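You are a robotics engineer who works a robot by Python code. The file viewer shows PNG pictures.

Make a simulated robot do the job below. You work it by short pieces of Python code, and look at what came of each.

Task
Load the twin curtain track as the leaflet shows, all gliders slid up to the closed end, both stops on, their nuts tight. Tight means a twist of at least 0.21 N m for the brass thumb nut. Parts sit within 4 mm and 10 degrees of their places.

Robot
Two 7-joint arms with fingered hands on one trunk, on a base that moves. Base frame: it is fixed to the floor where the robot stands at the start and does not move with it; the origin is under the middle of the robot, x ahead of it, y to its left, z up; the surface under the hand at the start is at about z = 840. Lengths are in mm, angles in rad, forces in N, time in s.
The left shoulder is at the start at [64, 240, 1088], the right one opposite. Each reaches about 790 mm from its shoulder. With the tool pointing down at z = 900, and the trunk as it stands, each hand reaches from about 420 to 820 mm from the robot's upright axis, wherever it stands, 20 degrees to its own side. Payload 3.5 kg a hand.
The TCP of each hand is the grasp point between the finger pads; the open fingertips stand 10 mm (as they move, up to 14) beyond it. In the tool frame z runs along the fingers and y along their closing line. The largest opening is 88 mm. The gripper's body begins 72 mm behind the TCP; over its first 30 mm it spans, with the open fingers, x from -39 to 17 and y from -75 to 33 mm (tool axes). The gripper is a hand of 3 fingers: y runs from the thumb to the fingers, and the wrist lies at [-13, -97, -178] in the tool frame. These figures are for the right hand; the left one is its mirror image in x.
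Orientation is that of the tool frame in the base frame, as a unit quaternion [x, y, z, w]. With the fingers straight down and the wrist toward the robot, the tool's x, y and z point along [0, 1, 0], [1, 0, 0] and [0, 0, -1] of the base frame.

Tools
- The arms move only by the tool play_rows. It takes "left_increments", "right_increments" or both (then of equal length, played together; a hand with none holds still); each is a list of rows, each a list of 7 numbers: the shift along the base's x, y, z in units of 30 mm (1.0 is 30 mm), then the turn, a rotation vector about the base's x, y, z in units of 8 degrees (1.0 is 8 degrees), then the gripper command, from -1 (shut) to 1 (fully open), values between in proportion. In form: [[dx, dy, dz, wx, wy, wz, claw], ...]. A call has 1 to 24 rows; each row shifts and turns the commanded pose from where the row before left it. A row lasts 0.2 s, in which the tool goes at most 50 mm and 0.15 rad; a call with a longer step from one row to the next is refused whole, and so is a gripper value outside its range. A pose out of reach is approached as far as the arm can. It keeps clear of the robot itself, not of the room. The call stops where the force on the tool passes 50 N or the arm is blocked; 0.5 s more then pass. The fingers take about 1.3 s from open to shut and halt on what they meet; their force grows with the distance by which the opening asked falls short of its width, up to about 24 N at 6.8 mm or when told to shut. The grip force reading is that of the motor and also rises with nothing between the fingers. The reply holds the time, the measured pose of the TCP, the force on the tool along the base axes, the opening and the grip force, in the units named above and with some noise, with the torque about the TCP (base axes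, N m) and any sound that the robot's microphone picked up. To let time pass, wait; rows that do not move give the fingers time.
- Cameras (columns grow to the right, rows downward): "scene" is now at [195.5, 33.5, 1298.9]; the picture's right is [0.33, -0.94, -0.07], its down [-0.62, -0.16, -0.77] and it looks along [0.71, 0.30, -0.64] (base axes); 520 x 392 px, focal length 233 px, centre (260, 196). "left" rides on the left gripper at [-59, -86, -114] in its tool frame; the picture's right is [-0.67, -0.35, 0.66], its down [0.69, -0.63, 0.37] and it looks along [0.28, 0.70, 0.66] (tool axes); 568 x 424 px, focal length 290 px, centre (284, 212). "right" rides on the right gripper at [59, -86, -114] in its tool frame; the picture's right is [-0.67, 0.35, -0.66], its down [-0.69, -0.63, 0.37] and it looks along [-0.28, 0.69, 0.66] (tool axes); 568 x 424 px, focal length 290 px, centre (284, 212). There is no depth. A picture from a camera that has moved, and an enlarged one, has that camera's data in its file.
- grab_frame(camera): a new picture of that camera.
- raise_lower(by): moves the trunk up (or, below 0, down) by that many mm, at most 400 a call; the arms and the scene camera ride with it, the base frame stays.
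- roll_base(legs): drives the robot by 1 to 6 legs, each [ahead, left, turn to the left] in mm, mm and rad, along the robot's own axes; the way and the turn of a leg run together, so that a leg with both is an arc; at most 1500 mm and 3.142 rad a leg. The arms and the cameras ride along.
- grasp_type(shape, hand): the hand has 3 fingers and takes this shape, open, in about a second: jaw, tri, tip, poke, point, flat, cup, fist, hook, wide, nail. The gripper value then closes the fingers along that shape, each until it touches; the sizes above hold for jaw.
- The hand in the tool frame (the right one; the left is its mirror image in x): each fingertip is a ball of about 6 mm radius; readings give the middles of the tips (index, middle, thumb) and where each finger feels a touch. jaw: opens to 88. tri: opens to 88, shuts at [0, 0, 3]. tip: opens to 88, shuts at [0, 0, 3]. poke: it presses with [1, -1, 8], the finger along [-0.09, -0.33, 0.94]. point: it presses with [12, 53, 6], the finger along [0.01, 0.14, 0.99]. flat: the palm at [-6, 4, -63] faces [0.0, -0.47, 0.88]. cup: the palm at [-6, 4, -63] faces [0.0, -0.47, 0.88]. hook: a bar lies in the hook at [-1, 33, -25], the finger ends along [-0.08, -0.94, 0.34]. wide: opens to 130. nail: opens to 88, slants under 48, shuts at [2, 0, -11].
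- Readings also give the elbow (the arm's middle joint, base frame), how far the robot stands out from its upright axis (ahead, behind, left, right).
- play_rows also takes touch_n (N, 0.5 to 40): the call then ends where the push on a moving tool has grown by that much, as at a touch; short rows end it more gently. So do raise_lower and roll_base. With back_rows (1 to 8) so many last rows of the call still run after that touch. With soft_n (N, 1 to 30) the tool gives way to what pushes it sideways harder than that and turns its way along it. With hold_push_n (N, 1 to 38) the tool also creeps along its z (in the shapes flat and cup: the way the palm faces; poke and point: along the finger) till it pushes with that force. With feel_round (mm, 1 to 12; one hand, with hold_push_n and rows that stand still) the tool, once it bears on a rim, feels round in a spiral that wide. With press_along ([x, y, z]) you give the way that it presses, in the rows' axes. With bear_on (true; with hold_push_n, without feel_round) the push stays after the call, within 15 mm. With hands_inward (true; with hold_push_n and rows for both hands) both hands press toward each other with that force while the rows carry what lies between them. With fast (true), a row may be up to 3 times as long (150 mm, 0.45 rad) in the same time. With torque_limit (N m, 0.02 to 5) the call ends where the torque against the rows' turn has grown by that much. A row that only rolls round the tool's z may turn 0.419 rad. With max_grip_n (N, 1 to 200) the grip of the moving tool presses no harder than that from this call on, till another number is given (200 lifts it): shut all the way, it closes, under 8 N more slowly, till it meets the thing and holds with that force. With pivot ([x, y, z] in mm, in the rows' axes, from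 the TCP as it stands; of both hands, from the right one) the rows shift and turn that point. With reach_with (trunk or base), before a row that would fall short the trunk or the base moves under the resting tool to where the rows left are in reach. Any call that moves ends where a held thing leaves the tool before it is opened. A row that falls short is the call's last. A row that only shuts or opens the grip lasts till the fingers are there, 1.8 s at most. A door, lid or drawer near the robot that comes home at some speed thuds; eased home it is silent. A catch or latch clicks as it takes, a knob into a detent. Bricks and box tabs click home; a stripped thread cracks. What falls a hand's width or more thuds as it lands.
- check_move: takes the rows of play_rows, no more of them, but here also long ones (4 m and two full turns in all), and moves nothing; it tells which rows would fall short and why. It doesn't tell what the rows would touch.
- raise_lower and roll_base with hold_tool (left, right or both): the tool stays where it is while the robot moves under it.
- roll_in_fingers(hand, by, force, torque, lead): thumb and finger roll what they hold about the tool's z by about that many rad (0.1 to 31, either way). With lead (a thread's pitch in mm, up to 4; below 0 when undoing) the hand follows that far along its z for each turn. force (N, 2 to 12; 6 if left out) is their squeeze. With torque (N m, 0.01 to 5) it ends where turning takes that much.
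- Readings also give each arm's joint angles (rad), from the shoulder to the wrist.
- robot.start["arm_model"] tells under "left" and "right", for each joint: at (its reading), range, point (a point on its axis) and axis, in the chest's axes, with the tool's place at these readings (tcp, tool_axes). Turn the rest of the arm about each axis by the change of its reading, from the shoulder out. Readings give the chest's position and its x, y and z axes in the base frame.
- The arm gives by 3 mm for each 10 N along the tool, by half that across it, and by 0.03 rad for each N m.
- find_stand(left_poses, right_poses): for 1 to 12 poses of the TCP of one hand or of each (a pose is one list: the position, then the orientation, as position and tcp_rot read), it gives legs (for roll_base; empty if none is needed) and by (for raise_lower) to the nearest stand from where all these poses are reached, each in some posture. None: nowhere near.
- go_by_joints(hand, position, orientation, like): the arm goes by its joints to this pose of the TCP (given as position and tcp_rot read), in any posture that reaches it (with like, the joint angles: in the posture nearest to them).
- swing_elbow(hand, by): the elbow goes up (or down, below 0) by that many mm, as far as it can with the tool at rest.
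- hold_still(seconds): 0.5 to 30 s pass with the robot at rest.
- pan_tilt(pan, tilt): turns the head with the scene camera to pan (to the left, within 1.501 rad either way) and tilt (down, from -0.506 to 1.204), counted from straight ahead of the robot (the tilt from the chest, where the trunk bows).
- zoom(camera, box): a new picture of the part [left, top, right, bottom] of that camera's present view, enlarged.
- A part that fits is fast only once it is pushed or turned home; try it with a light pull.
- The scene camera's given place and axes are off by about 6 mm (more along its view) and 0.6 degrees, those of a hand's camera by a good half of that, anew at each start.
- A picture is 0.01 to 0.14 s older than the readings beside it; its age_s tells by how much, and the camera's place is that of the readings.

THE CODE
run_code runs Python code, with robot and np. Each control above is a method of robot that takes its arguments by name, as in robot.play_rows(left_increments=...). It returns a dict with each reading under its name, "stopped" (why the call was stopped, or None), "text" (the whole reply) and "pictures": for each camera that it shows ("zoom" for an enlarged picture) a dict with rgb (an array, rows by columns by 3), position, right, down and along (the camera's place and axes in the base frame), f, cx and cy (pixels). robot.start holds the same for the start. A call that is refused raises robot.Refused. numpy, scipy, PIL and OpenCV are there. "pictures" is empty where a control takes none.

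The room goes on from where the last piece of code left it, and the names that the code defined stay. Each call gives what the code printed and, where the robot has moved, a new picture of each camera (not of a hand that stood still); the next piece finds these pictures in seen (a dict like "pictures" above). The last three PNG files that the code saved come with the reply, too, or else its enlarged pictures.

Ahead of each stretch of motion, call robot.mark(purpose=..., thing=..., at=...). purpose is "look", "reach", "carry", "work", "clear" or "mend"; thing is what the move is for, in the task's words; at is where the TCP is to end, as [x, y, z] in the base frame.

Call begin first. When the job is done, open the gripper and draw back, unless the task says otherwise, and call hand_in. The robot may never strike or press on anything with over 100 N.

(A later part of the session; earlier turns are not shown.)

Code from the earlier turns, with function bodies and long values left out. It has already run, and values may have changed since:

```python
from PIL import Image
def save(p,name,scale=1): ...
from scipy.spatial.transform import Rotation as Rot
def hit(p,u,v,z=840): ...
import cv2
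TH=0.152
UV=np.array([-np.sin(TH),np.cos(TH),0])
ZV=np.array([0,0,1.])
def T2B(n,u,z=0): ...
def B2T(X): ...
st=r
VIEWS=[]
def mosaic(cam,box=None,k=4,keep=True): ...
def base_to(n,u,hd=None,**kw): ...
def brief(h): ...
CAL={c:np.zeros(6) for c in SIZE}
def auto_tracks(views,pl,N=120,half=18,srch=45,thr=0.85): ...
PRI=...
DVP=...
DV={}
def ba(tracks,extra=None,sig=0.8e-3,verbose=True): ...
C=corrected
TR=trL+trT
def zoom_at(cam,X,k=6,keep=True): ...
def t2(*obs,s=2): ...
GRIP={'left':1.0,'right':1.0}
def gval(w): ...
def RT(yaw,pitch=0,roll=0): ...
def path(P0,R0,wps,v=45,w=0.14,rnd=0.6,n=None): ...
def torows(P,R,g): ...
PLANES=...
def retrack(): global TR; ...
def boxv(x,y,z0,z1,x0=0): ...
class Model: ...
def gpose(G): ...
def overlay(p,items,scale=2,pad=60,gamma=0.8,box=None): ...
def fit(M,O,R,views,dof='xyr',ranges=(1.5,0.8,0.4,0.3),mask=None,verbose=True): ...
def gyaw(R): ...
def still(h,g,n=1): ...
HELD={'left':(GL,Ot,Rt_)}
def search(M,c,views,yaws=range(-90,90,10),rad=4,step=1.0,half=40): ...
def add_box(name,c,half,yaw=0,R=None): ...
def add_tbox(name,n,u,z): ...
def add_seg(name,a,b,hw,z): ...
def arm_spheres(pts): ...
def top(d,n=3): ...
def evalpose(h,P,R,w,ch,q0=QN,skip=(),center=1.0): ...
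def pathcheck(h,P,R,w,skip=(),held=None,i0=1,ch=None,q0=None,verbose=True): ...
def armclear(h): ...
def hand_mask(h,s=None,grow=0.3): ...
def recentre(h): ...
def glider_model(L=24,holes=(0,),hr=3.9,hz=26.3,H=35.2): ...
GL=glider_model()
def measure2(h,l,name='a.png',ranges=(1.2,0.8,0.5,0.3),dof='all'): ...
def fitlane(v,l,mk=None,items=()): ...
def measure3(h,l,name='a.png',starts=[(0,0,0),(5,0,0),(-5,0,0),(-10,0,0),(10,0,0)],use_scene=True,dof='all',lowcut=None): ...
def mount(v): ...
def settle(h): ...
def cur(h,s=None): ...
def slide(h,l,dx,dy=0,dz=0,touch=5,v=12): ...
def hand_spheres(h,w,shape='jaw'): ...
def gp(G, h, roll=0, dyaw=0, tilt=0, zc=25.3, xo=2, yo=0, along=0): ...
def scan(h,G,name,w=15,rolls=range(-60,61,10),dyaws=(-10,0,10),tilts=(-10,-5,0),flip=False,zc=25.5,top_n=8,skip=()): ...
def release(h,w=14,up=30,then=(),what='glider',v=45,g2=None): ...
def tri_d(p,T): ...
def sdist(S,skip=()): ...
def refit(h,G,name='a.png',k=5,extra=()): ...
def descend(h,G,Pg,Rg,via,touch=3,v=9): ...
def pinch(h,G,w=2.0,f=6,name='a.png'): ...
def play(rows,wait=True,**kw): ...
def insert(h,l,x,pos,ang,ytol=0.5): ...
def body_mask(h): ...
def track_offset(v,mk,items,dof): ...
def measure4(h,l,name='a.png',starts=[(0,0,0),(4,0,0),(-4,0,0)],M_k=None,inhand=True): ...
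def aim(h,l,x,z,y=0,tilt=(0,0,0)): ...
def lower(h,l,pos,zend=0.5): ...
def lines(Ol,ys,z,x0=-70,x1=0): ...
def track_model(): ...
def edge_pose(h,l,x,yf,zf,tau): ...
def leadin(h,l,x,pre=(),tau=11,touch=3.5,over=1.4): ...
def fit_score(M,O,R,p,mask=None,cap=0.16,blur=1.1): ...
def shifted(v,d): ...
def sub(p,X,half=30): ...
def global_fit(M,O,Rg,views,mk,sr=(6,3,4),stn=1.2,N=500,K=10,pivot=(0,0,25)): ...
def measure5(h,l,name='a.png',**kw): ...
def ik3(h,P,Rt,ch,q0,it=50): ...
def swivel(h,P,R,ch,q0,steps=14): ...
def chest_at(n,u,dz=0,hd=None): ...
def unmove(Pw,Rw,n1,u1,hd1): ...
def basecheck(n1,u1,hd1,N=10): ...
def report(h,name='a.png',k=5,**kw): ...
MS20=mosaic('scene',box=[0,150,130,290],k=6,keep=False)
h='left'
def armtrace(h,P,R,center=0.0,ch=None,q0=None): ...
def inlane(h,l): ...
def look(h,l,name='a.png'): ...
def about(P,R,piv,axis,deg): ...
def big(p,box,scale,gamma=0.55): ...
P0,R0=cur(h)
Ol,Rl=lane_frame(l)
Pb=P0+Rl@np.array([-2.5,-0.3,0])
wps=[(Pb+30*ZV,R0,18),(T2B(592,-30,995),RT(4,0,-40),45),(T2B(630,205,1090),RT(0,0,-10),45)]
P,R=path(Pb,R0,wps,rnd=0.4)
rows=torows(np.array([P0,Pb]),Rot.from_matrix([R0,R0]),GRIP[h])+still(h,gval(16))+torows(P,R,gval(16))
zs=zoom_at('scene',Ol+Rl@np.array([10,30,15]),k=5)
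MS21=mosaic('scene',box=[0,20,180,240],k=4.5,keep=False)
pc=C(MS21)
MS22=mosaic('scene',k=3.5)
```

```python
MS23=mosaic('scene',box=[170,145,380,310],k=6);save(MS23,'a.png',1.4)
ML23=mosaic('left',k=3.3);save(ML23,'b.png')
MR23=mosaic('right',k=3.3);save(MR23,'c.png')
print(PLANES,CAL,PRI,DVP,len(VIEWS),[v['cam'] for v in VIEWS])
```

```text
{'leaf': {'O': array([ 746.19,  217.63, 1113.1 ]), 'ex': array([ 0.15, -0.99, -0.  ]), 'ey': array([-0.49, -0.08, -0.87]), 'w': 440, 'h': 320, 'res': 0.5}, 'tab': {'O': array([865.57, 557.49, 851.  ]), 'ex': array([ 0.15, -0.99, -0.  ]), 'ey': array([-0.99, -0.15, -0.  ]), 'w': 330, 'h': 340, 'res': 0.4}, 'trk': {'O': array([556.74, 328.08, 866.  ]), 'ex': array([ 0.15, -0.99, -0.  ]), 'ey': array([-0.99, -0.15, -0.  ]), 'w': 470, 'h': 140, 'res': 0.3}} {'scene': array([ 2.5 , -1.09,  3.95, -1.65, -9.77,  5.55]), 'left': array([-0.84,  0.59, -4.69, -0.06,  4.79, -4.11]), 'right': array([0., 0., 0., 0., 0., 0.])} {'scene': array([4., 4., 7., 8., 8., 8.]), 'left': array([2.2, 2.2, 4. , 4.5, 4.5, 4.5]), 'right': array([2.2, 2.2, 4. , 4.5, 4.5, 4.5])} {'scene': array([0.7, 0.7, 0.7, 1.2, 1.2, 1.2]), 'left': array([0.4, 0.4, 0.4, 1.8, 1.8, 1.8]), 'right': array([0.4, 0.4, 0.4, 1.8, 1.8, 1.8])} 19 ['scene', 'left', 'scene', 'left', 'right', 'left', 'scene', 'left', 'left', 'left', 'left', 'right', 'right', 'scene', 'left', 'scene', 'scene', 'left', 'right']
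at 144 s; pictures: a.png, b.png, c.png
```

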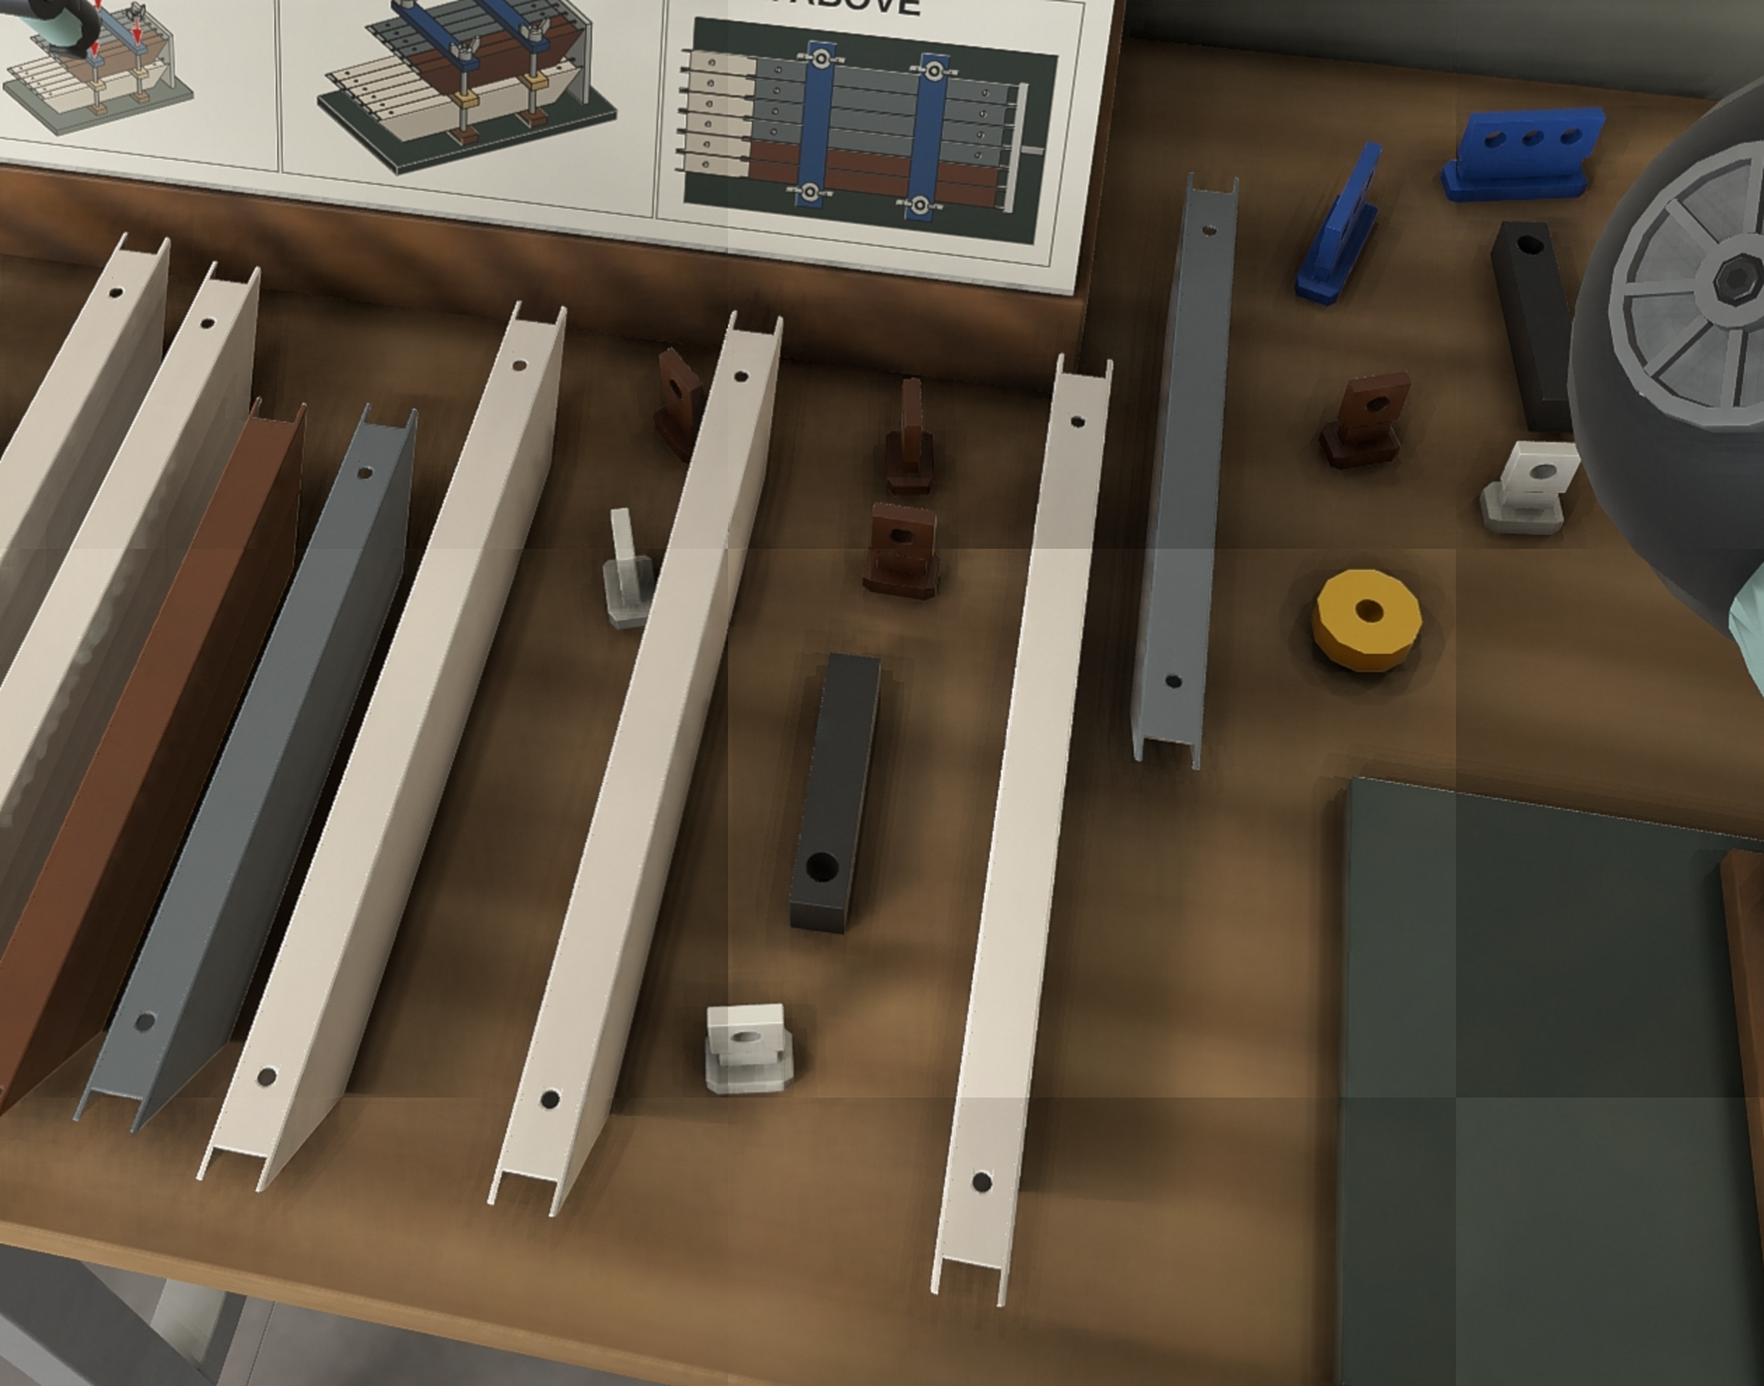

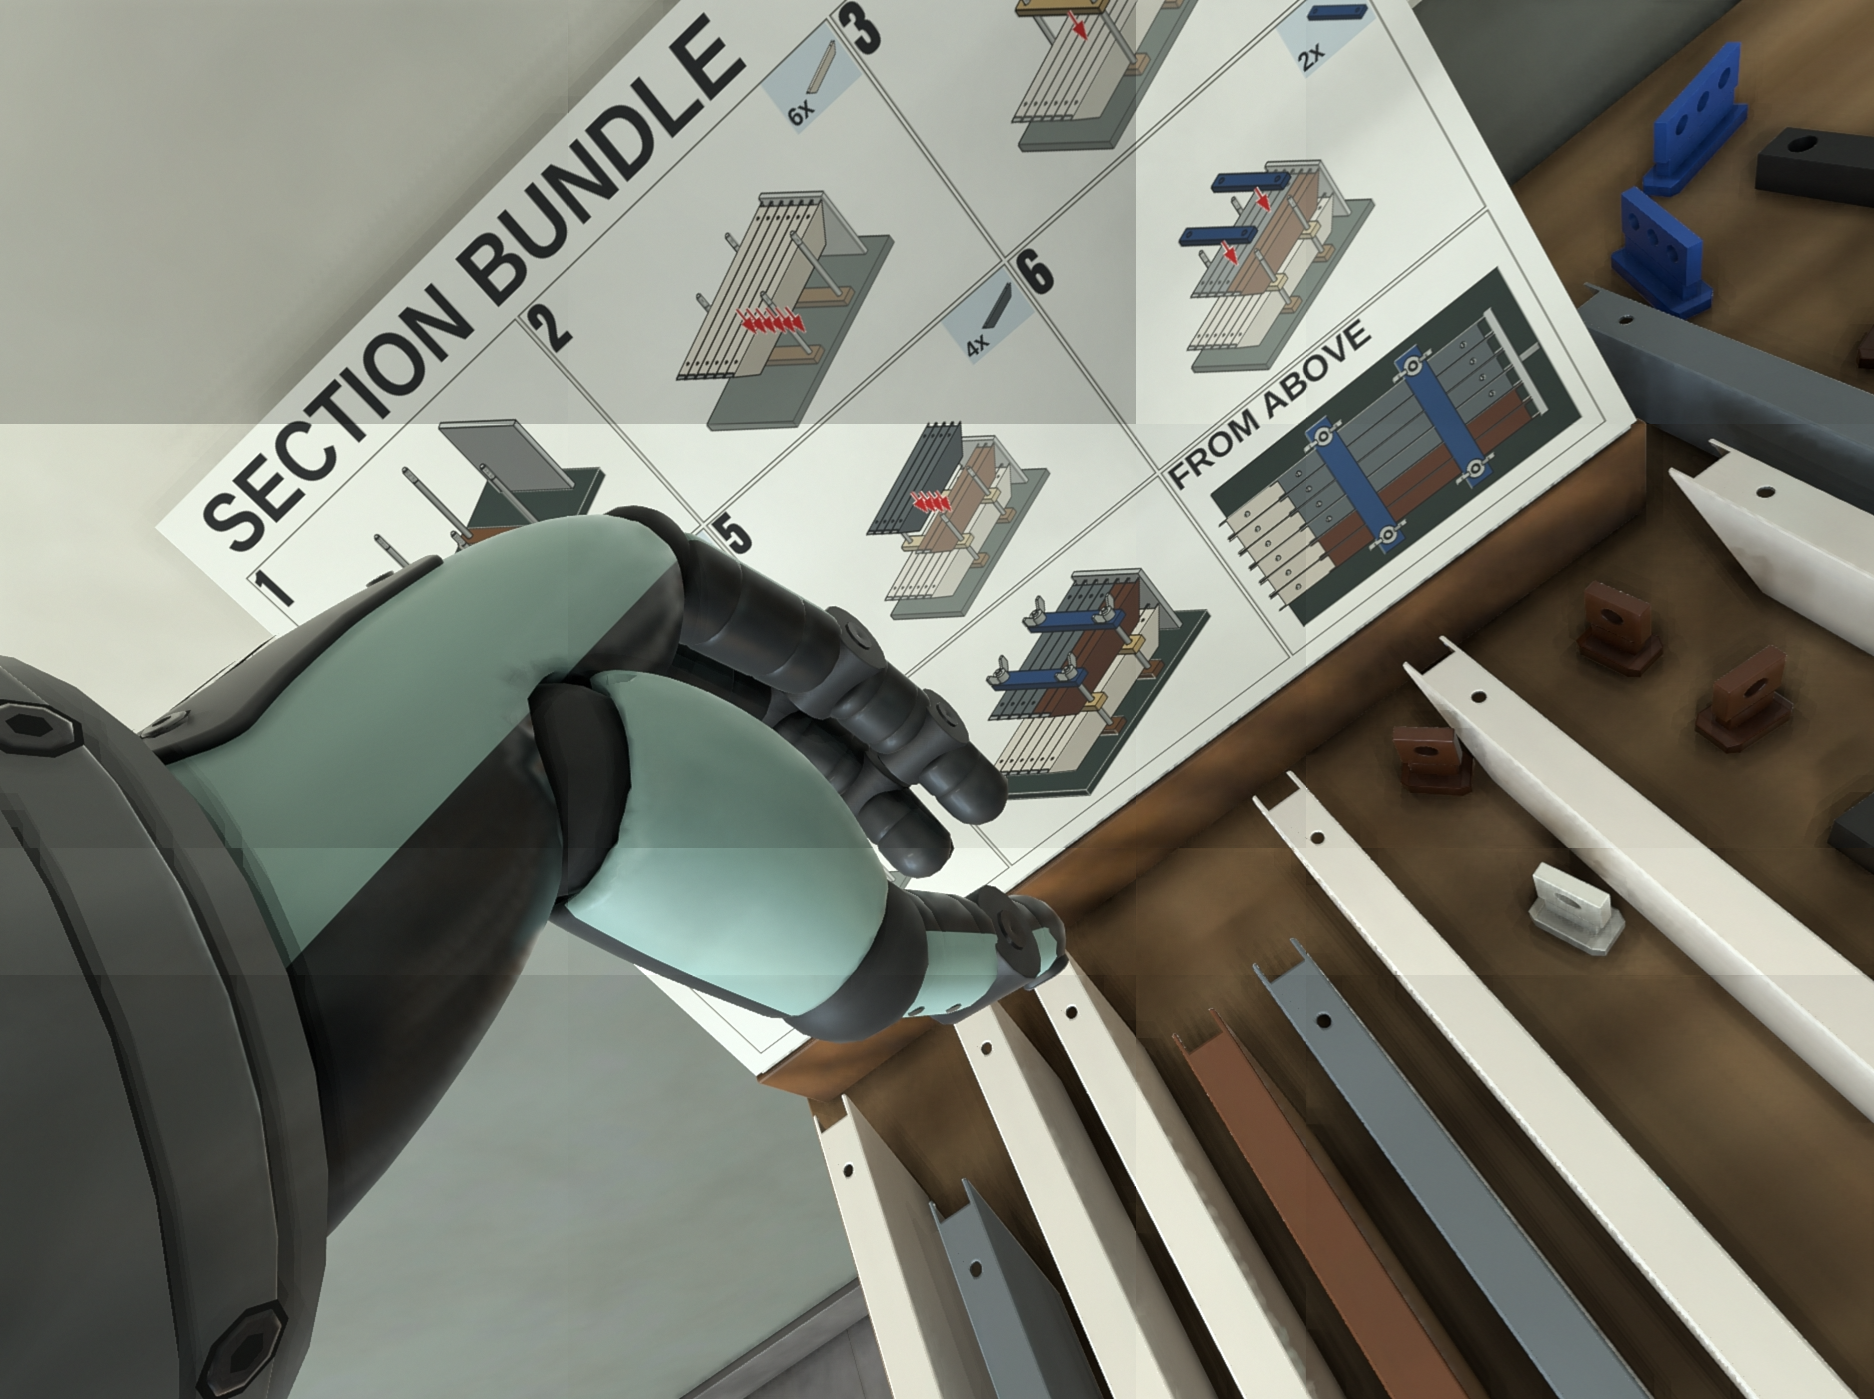

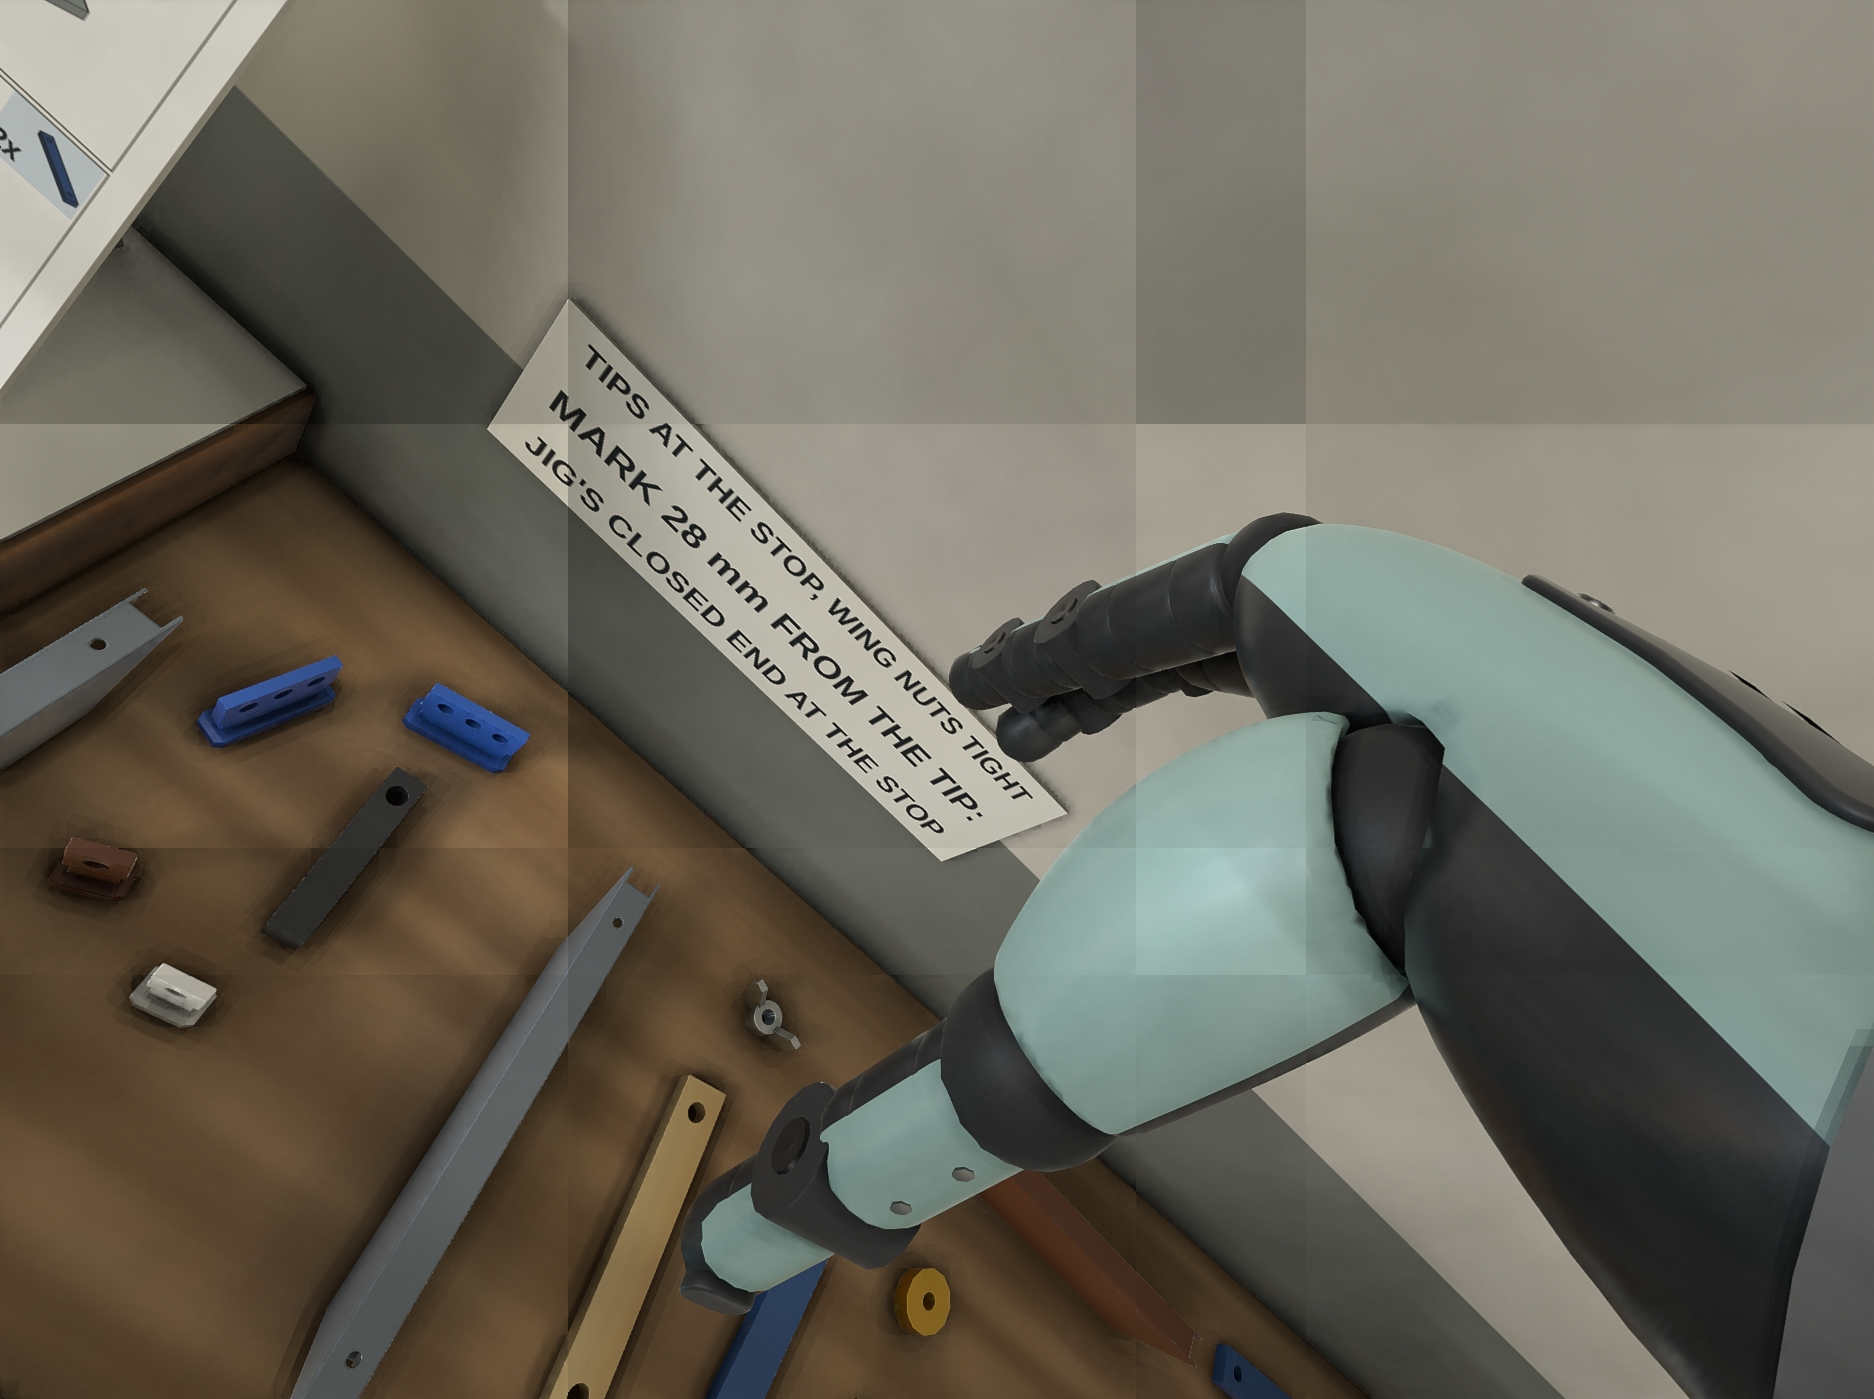

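```python
S=lambda x,y:(MS23,x/1.4,y/1.4)
L=lambda x,y:(ML23,x,y);Rr=lambda x,y:(MR23,x,y);O21=lambda x,y:(MS21,x,y);S22=lambda x,y:(MS22,x,y)
def blob(o,rad=9):
    p,x,y=o;g=cv2.GaussianBlur(np.asarray(p['rgb']).astype(np.float32).mean(2),(0,0),0.8)
    return o
PT={'C1far':[S(1078,421),L(1765,492),O21(277,610)],'C2far':[S(741,376),L(1478,696),O21(146,597)],'C3far':[S(519,365),L(1317,837),O21(63,590)],
'G4far':[S(365,472),L(1323,1020)],'C4far':[S(207,323),L(1071,1012)],'C5far':[S(116,292),L(986,1048)],
'GLfar':[S(1209,230),L(1626,319),Rr(97,643),O21(402,538)],'GLnear':[S(1174,681),O21(226,713)],
'GRfar':[Rr(617,922),O21(697,531)],'GRnear':[Rr(353,1359),O21(590,709)],
'stopA':[S(1530,244),L(1802,144),Rr(396,795),O21(571,549)],'nut2':[S(1369,610),O21(378,693)],'stopB':[S(822,866),O21(57,792)],
'nut1':[Rr(929,1301),S22(1753,705)],'leaf2br':[S(1074,294),L(1637,420),O21(295,558)],'leaf2tl':[S22(520,165),L(156,526)],'leaf2bl':[S22(557,569),L(757,1075)],
'signbl':[S22(1160,424),Rr(487,429)],'signtl':[S22(1183,323),Rr(568,299)]}
for k,o in PT.items(): print(k,t2(*o,s=1))
```

```text
C1far (array([731.59, 735.39, 881.02]), 1.5)
C2far (array([729.53, 846.19, 881.34]), 0.8)
C3far (array([724.19, 919.99, 878.8 ]), 2.4)
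G4far (array([669.34, 956.3 , 881.04]), 0.5)
C4far (array([ 720.5 , 1030.6 ,  880.95]), 0.5)
C5far (array([ 728.37, 1067.57,  880.84]), 0.4)
GLfar (array([822.28, 700.06, 881.13]), 2.7)
GLnear (array([638.84, 698.02, 880.32]), 0.4)
GRfar (array([865.12, 471.04, 882.14]), 1.8)
GRnear (array([681.09, 453.75, 882.13]), 2.2)
stopA (array([856.72, 585.49, 858.66]), 1.9)
nut2 (array([691.18, 638.28, 855.86]), 0.2)
stopB (array([572.16, 790.09, 858.32]), 0.7)
nut1 (array([817.13, 207.12, 864.92]), 1.8)
leaf2br (array([773.15, 742.35, 895.29]), 1.1)
leaf2tl (array([ 920.95, 1162.26, 1155.1 ]), 0.3)
leaf2bl (array([ 772.84, 1164.37,  891.67]), 0.4)
signbl (array([963.47, 669.4 , 962.62]), 0.5)
signtl (array([ 965.41,  670.03, 1050.72]), 0.5)
at 144 s; pictures: none, as the robot has not moved
```

```python
import copy
CAL0=copy.deepcopy(CAL);DV0=copy.deepcopy(DV)
a=T2B(920.95,1162.3,1155.1);b=T2B(772.9,1164.4,893)
ey=(b-a)/np.linalg.norm(b-a);ex=-UV
PLANES['leaf2']=dict(O=a,ex=ex,ey=ey,w=420,h=300,res=0.5)
PLANES['sign']=dict(O=T2B(965,670,1052),ex=-UV,ey=-ZV,w=340,h=92,res=0.5)
VIEWS.append(MS21)
old=[v for v in VIEWS if not any(v is x for x in(MS21,MS22,MS23,ML23,MR23))]
allv=VIEWS;VIEWS=old;retrack();VIEWS=allv
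t_a=auto_tracks([MS22,ML23,MR23,MS21],PLANES['leaf2'],srch=14,thr=0.8)
t_b=auto_tracks([MR23,MS22,MS21],PLANES['sign'],srch=14,thr=0.75)
man=[PT[k] for k in PT if k not in('C3far','nut1')]
print(len(TR),len(t_a),len(t_b),[sum(any(o[0] is v for o in t) for t in t_a+t_b) for v in(MS21,MS22,ML23,MR23)])
TR2=TR+t_a+t_b+man
X=ba(TR2)
print(CAL0)
for k,o in PT.items(): print(k,t2(*o,s=1))
```

```text
120 31 [138, 116, 140, 75, 0, 86, 25, 60, 3, 6, 0, 22, 23, 131, 117]
156 75 60 [40, 115, 74, 61]
scene [ 2.09 -1.45  3.23 -1.23 -9.19  6.24] +- [0.55 0.75 0.6  1.04 0.82 0.81]
left [-1.56  0.61 -5.17  0.83  5.21 -3.37] +- [0.35 0.38 0.46 0.93 0.88 0.9 ]
right [-1.83 -1.96  6.7  -0.23  0.51 -2.69] +- [0.73 0.69 0.64 1.66 2.03 1.43]
median err (mrad) 0.07991973169077364 n 1459 dv rms [0.16 0.14 0.24 0.4  0.53 0.68]
{'scene': array([ 2.5 , -1.09,  3.95, -1.65, -9.77,  5.55]), 'left': array([-0.84,  0.59, -4.69, -0.06,  4.79, -4.11]), 'right': array([0., 0., 0., 0., 0., 0.])}
C1far (array([731.89, 735.26, 881.48]), 2.0)
C2far (array([730.04, 846.21, 881.69]), 0.3)
C3far (array([724.82, 920.13, 879.08]), 3.0)
G4far (array([669.49, 956.53, 881.47]), 0.1)
C4far (array([ 720.89, 1030.91,  881.22]), 0.1)
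C5far (array([ 728.76, 1067.87,  881.21]), 0.0)
GLfar (array([823.93, 699.21, 880.89]), 0.7)
GLnear (array([639.37, 697.96, 880.9 ]), 0.1)
GRfar (array([868.11, 471.84, 881.72]), 0.8)
GRnear (array([684.99, 454.81, 880.94]), 0.2)
stopA (array([858.01, 584.91, 858.91]), 0.3)
nut2 (array([691.67, 638.15, 856.44]), 0.1)
stopB (array([572.77, 790.1 , 858.94]), 0.4)
nut1 (array([824.35, 200.99, 857.47]), 0.1)
leaf2br (array([773.53, 742.17, 895.72]), 1.1)
leaf2tl (array([ 920.99, 1162.05, 1155.92]), 0.6)
leaf2bl (array([ 772.99, 1164.32,  892.57]), 0.0)
signbl (array([965.96, 668.52, 961.46]), 0.1)
signtl (array([ 966.48,  669.14, 1050.3 ]), 0.2)
at 144 s; pictures: none, as the robot has not moved
```

```python
pc=C(MS23);H=lambda x,y,z:B2T(hit(pc,x/1.4,y/1.4,z))
sec={'C1':(H(1078,421,881),H(982,1182,881)),'C2':(H(741,376,881),H(550,1099,881)),'C3':(H(519,365,881),H(266,1077,881)),'G4':(H(365,472,881),H(145,1022,881)),'GL':(H(1209,230,881),H(1174,681,881)),'GR':(np.array([868.1,471.8,881]),np.array([685,454.8,881]))}
print('width',np.linalg.norm(H(935,1293,881)-H(1003,1305,881)),np.linalg.norm(H(1060,355,881)-H(1111,361,881)),'tip',np.linalg.norm(H(969,1299,881)-H(982,1182,881)))
for k,(a,b) in sec.items():
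    d=(a-b)/np.linalg.norm(a-b);print(k,a,b);add_seg(k,(a+28*d)[:2],(b-28*d)[:2],8.2,(841,881))
add_tbox('leftsects',(440,757),(975,1190),(841,881))
add_tbox('shelf',(772,968),(740,1166),(841,893))
a=T2B(921,952,1156);b=T2B(773,952,893);ey=(a-b)/np.linalg.norm(a-b);Rm=np.array([np.cross(UV,ey),UV,ey]).T
add_box('leaflet2',(a+b)/2,[1.5,211,np.linalg.norm(a-b)/2],R=Rm)
add_tbox('prop2',(800,968),(790,1120),(893,930))
vs=[MS23,ML23,MR23,MS21]
def guess(x,y): return hit(pc,x/1.4,y/1.4,845)*[1,1,0]+841*ZV
GG={}
for nm,(x,y),use in [('B3',(909,463),(0,1,3)),('B4',(901,572),(0,1,3)),('B5',(680,432),(0,1)),('W4',(628,592),(0,1)),('W5',(748,1062),(0,)),('B7',(1360,440),(0,2,3)),('W6',(1523,507),(0,2,3))]:
    G,vv=search(GL,guess(x,y),[vs[i] for i in use],rad=5,step=1.25,half=30);GG[nm]=G;print(nm,B2T(G['c']),round(G['yaw'],1));G['vv']=vv
rows_=[np.hstack([cv2.resize(overlay(v,[(GL,*gpose(GG[nm]))],scale=4,box=[0,0,v['rgb'].shape[1],v['rgb'].shape[0]],gamma=0.6),(310,310)) for v in GG[nm]['vv']]+[np.zeros((310,310,3),np.uint8)]*(3-len(GG[nm]['vv']))) for nm in GG]
rows_.append(np.zeros_like(rows_[0]))
Image.fromarray(np.vstack([np.hstack(rows_[i:i+2]) for i in range(0,8,2)])).save('a.png')
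```

```text
width 16.269982763780376 16.764852655771154 tip 27.711240918760165
C1 [730.93 735.3  881.  ] [487.08 733.79 881.  ]
C2 [730.18 846.27 881.  ] [486.42 844.63 881.  ]
C3 [721.77 920.27 881.  ] [477.81 918.56 881.  ]
G4 [669.76 956.77 881.  ] [485.56 955.4  881.  ]
GL [823.57 699.43 881.  ] [639.44 697.96 881.  ]
GR [868.1 471.8 881. ] [685.  454.8 881. ]
fit n 894 inliers 267 med 0.36
B3 [732.93 789.32 841.  ] -78.1
fit n 880 inliers 286 med 0.33
B4 [687.95 784.96 841.  ] -0.0
fit n 593 inliers 255 med 0.24
B5 [733.13 867.51 841.  ] -44.7
fit n 682 inliers 307 med 0.22
W4 [664.22 870.37 841.  ] -70.0
fit n 309 inliers 219 med 0.18
W5 [519.27 800.68 841.  ] 13.3
fit n 963 inliers 315 med 0.26
B7 [768.97 639.66 841.  ] 22.7
fit n 947 inliers 378 med 0.23
W6 [750.1  586.93 841.  ] 7.4
at 144 s; pictures: a.png
```

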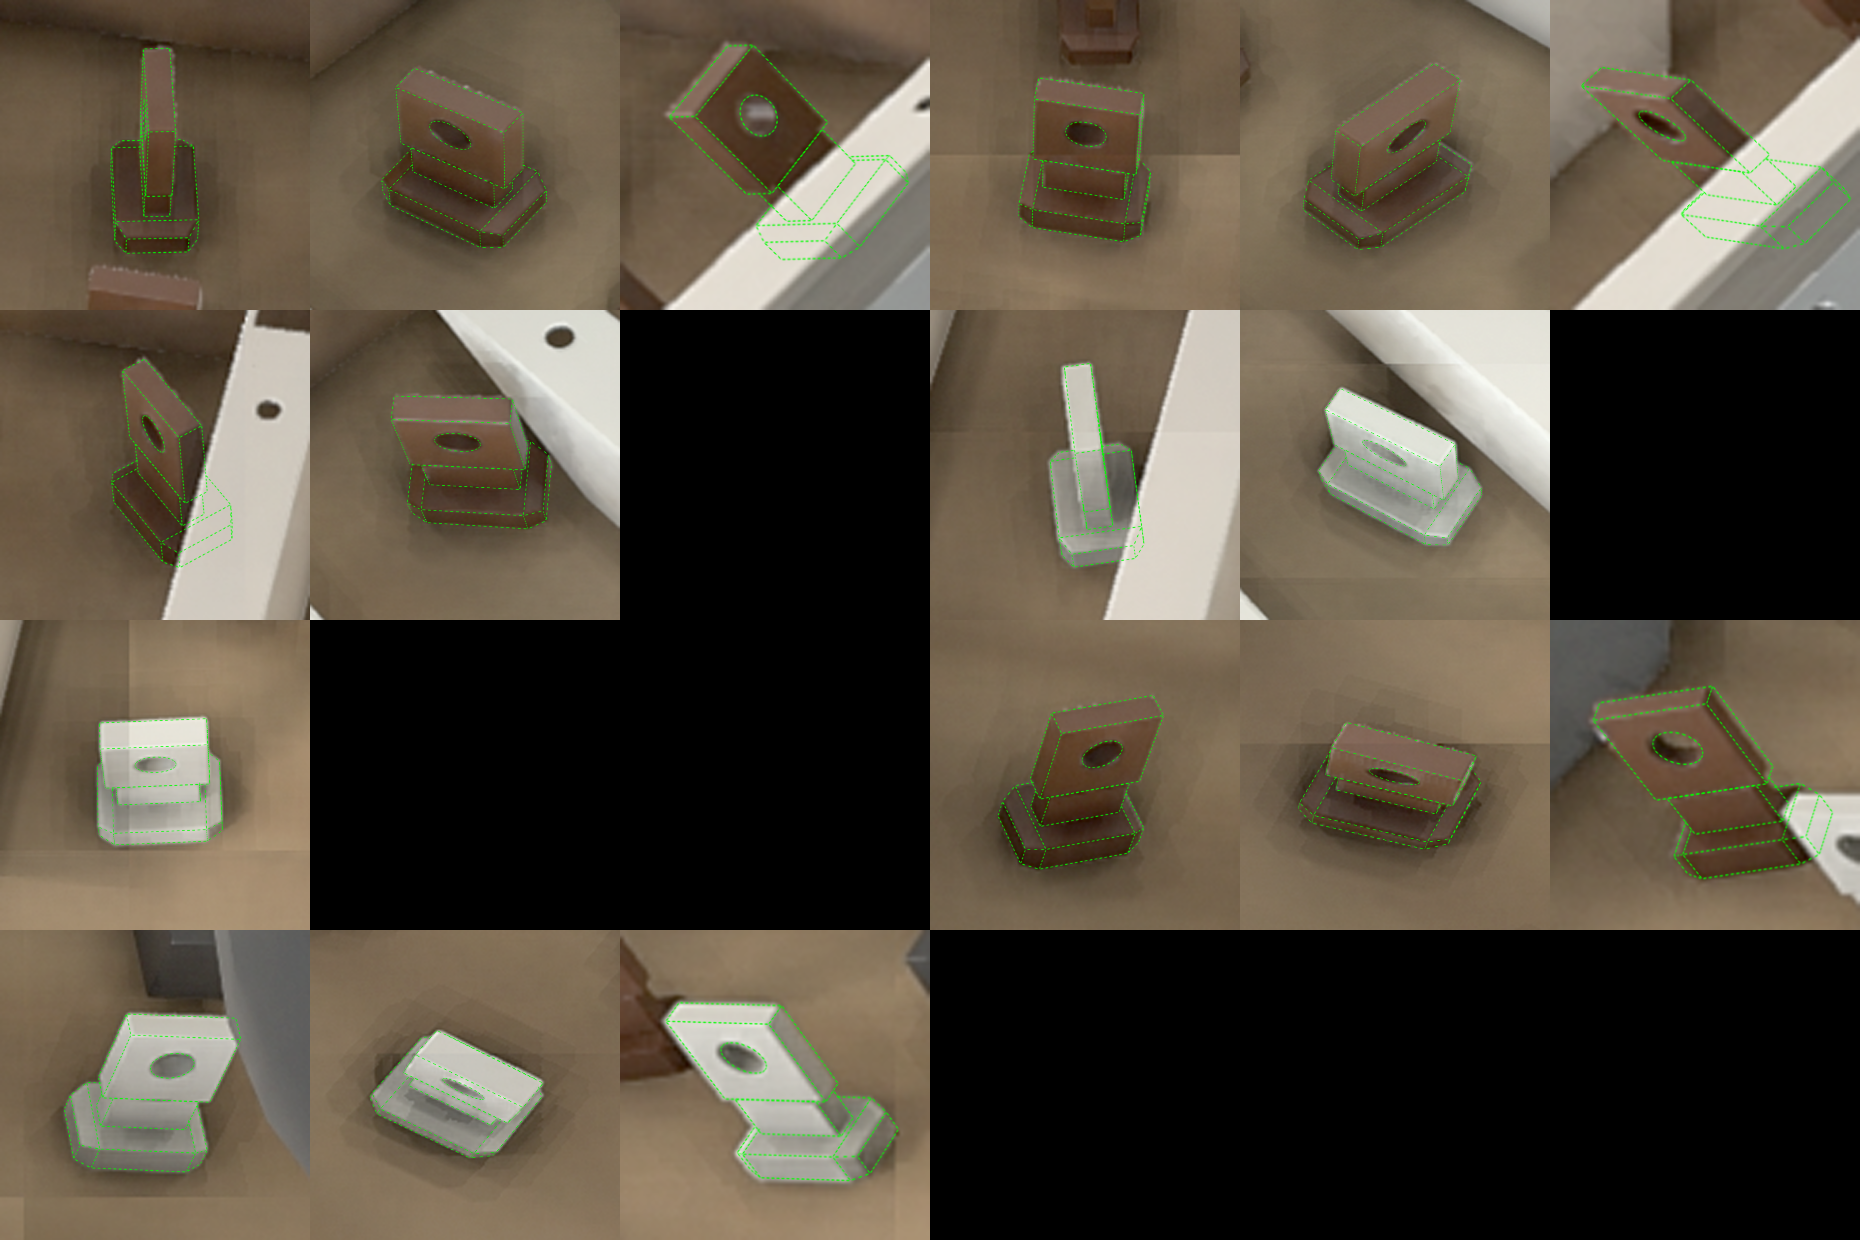

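```python
print('tab len',np.linalg.norm(H(1468,117,876.2)-H(1604,112,876.2)),'holes',[H(x,y,867.3) for x,y in[(1496,138),(1533,136),(1570,135)]])
pr=C(MR23);HR=lambda x,y,z:B2T(hit(pr,x,y,z))
print('R tab',np.linalg.norm(HR(213,703,876.2)-HR(335,657,876.2)),[HR(x,y,867.3) for x,y in[(248,708),(284,694),(318,681)]])
for Lx in(50,52,54,56):
    M=glider_model(Lx,(-14,0,14));out=[]
    for nm,(x,y) in[('U1',(1517,185)),('U2',(1338,255))]:
        G,vv=search(M,guess(x,y),vs,rad=4,step=2,half=42,yaws=[-10,0,10,20] if nm=='U1' else[60,70,80,90]);out.append((B2T(G['c']).round(1),round(G['yaw'],1),round(sum(fit_score(M,*gpose(G),v) for v in vv))))
        if Lx==52:GG[nm]=G;G['vv']=vv
    print(Lx,out)
Image.fromarray(np.vstack([np.hstack([cv2.resize(overlay(v,[(GG[nm]['M'],*gpose(GG[nm]))],scale=4,box=[0,0,v['rgb'].shape[1],v['rgb'].shape[0]],gamma=0.6),(470,470)) for v in GG[nm]['vv']]) for nm in('U1','U2')])).save('a.png')
print('stopB top',[H(x,y,859) for x,y in[(831,654),(880,658),(847,908),(792,901)]],'bottom',H(845,932,841),H(790,925,841))
print('stopA top',[HR(x,y,859) for x,y in[(401,768),(425,785),(293,936),(268,918)]])
```

```text
tab len 49.68933342234174 holes [array([902.53, 597.57, 867.3 ]), array([905.89, 584.27, 867.3 ]), array([908.71, 571.  , 867.3 ])]
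R tab 49.750821202965874 [array([844.66, 650.92, 867.3 ]), array([858.73, 646.78, 867.3 ]), array([872.65, 642.58, 867.3 ])]
fit n 1969 inliers 379 med 0.41
fit n 2048 inliers 500 med 0.25
50 [(array([906.9, 585.8, 841. ]), np.float64(13.2), 700), (array([858.2, 649.9, 841. ]), np.float64(73.1), 847)]
fit n 2161 inliers 560 med 0.26
fit n 2230 inliers 508 med 0.25
52 [(array([907.1, 584.9, 841. ]), np.float64(13.1), 862), (array([859.1, 649.6, 841. ]), np.float64(73.2), 954)]
fit n 2057 inliers 393 med 0.39
fit n 2192 inliers 489 med 0.26
54 [(array([907.4, 584.1, 841. ]), np.float64(13.8), 745), (array([859.9, 649.4, 841. ]), np.float64(73.3), 894)]
fit n 1922 inliers 341 med 0.41
fit n 2125 inliers 642 med 0.28
56 [(array([906.7, 586.8, 841. ]), np.float64(13.0), 600), (array([860.9, 649.1, 841. ]), np.float64(73.3), 775)]
stopB top [array([643.47, 800.29, 859.  ]), array([644.82, 785.17, 859.  ]), array([561.87, 780.82, 859.  ]), array([561.02, 796.5 , 859.  ])] bottom [562.5  781.44 841.  ] [561.6  797.53 841.  ]
stopA top [array([869.29, 592.02, 859.  ]), array([870.17, 579.24, 859.  ]), array([787.37, 572.1 , 859.  ]), array([787.37, 583.92, 859.  ])]
at 144 s; pictures: a.png
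```

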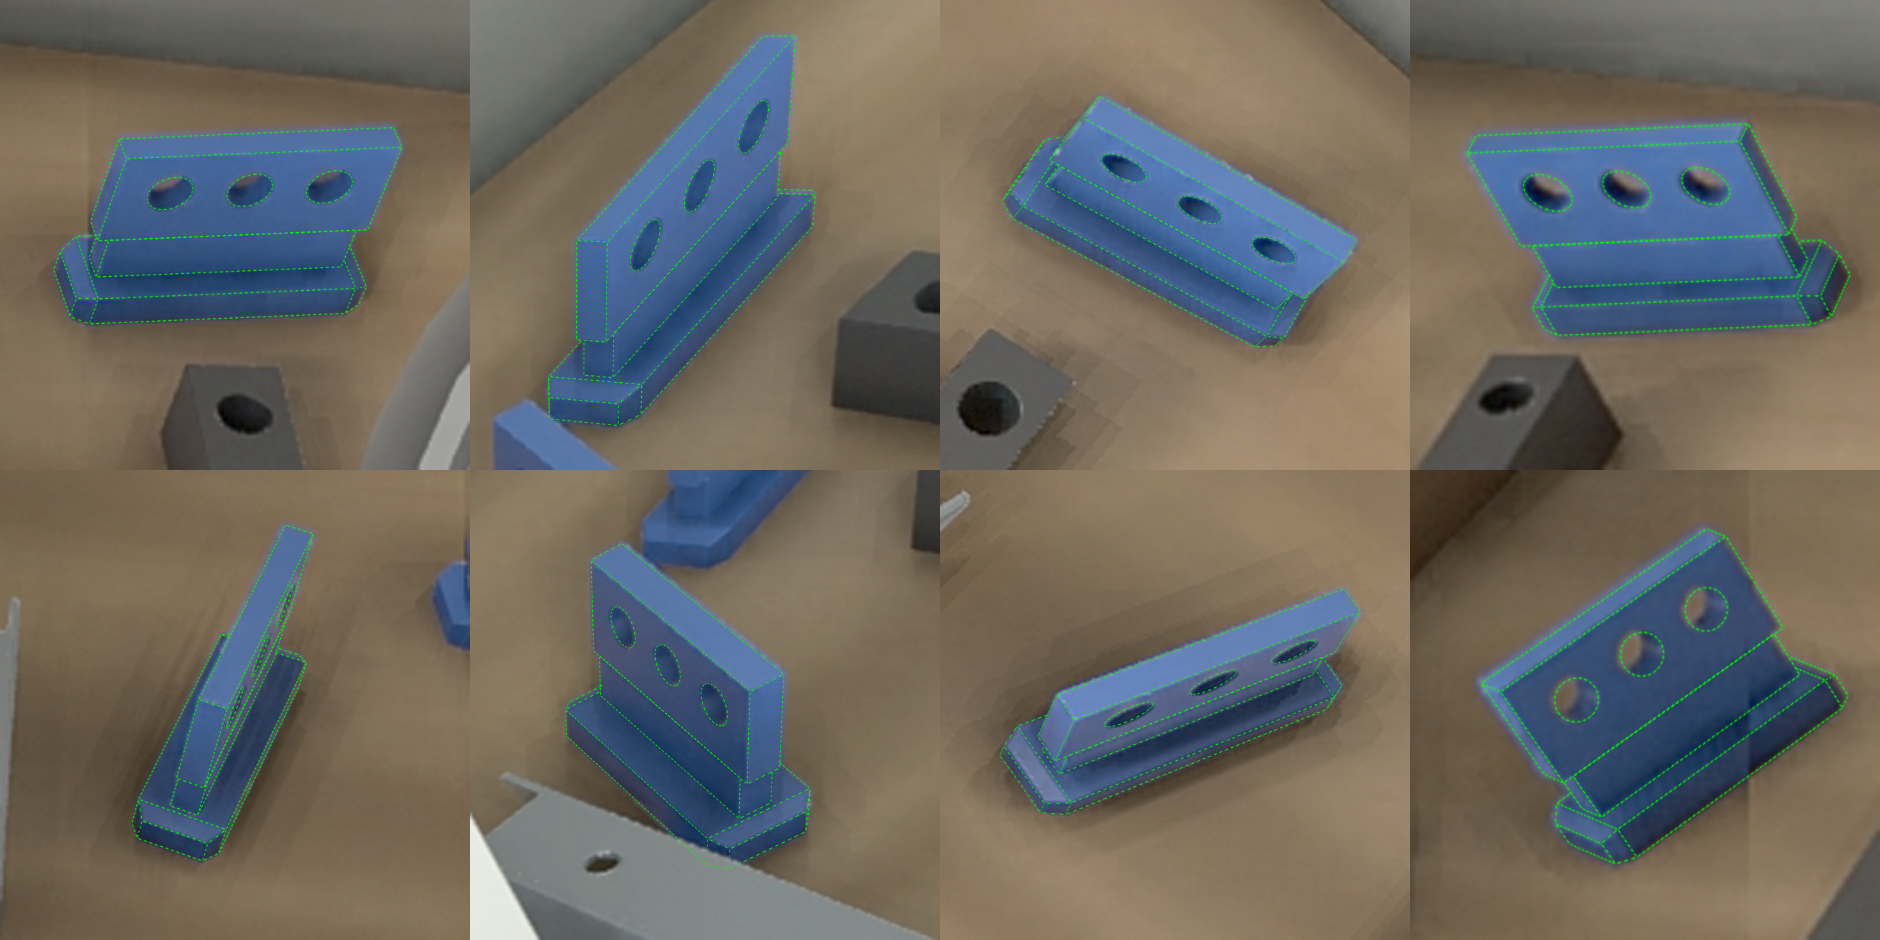

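```python
def stop_model(Lx=82.5,W=15.4,Hh=18,e=11,hr=4.7):
    M=Model([boxv(Lx/2,W/2,0,Hh)],[((-(Lx/2-e),0,Hh),(0,0,1),hr)]);M.L=Lx;M.hole=np.array([-(Lx/2-e),0,0]);return M
def nut_model(R=14,Hh=15.5,hr=3.7,n=12):
    a=np.arange(n)*2*np.pi/n;V=np.array([[R*np.cos(t),R*np.sin(t),z] for t in a for z in(0,Hh)])
    M=Model([V],[((0,0,Hh),(0,0,1),hr)]);M.L=2*R;return M
# model x = yaw-90 deg ; hole at -x
GG['SA']=dict(c=T2B(828.5,581.8,841),yaw=-85);GG['SB']=dict(c=T2B(602.7,790.7,841),yaw=93)
vA=[sub(v,GG['SA']['c']+9*ZV,60) for v in(ML23,MR23,MS21,MS20)];vB=[sub(MS23,GG['SB']['c']+9*ZV,60)]
def sc(M):
    s=0;o=[]
    for nm,vv in(('SA',vA),('SB',vB)):
        O,R=fit(M,*gpose(GG[nm]),vv,verbose=False);s+=sum(fit_score(M,O,R,v) for v in vv);o.append((O,R))
    return s,o
par=dict(Lx=82.5,W=15.4,Hh=18,e=11,hr=4.7);best,o=sc(stop_model(**par))
for it in range(2):
    for k,dv in(('Lx',0.5),('W',0.4),('Hh',0.5),('e',0.5),('hr',0.2)):
        for s_ in(1,-1):
            while True:
                p2=dict(par);p2[k]+=s_*dv;b,o2=sc(stop_model(**p2))
                if b>best:best,par,o=b,p2,o2
                else:break
print(par,best);SM=stop_model(**par)
for nm,(O,R) in zip(('SA','SB'),o):GG[nm]=dict(c=O,yaw=gyaw(R),M=SM);print(nm,B2T(O),gyaw(R),'hole',B2T(O+R@SM.hole))
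vN=[sub(v,T2B(691.7,638.1,849),25) for v in(MS23,MS21)];res=[]
for R_ in(13.5,14,14.5,15):
    for Hh in(14,15,16):
        M=nut_model(R_,Hh)
        for yaw in(0,10,20):
            O,R=fit(M,*gpose(dict(c=T2B(691.7,638.1,841),yaw=yaw)),vN,verbose=False);res.append((sum(fit_score(M,O,R,v) for v in vN),R_,Hh,O,R))
res.sort(key=lambda a:-a[0]);print([(round(a[0]),a[1],a[2]) for a in res[:6]]);_,R_,Hh,O,R=res[0];NM=nut_model(R_,Hh);GG['N2']=dict(c=O,yaw=gyaw(R),M=NM);print(B2T(O),gyaw(R))
ov=lambda v,nm:cv2.resize(overlay(v,[(GG[nm]['M'],*gpose(GG[nm]))],scale=4,box=[0,0,v['rgb'].shape[1],v['rgb'].shape[0]],gamma=0.6),(470,470))
Image.fromarray(np.vstack([np.hstack([ov(v,'SA') for v in vA]),np.hstack([ov(vB[0],'SB'),ov(vN[0],'N2'),ov(vN[1],'N2'),np.zeros((470,470,3),np.uint8)])])).save('a.png')
```

```text
{'Lx': 84.0, 'W': 16.2, 'Hh': 17.0, 'e': 12.0, 'hr': 5.1000000000000005} 831.8950271606445
SA [828.52 580.36 841.  ] -82.5590689550275 hole [858.27 584.25 841.  ]
SB [603.08 791.28 841.  ] 92.57473205588238 hole [573.11 789.93 841.  ]
[(145, 15, 15), (143, 15, 15), (139, 15, 16), (137, 15, 16), (135, 15, 15), (135, 15, 14)]
[693.16 638.06 841.  ] 19.129720282274143
at 144 s; pictures: a.png
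```

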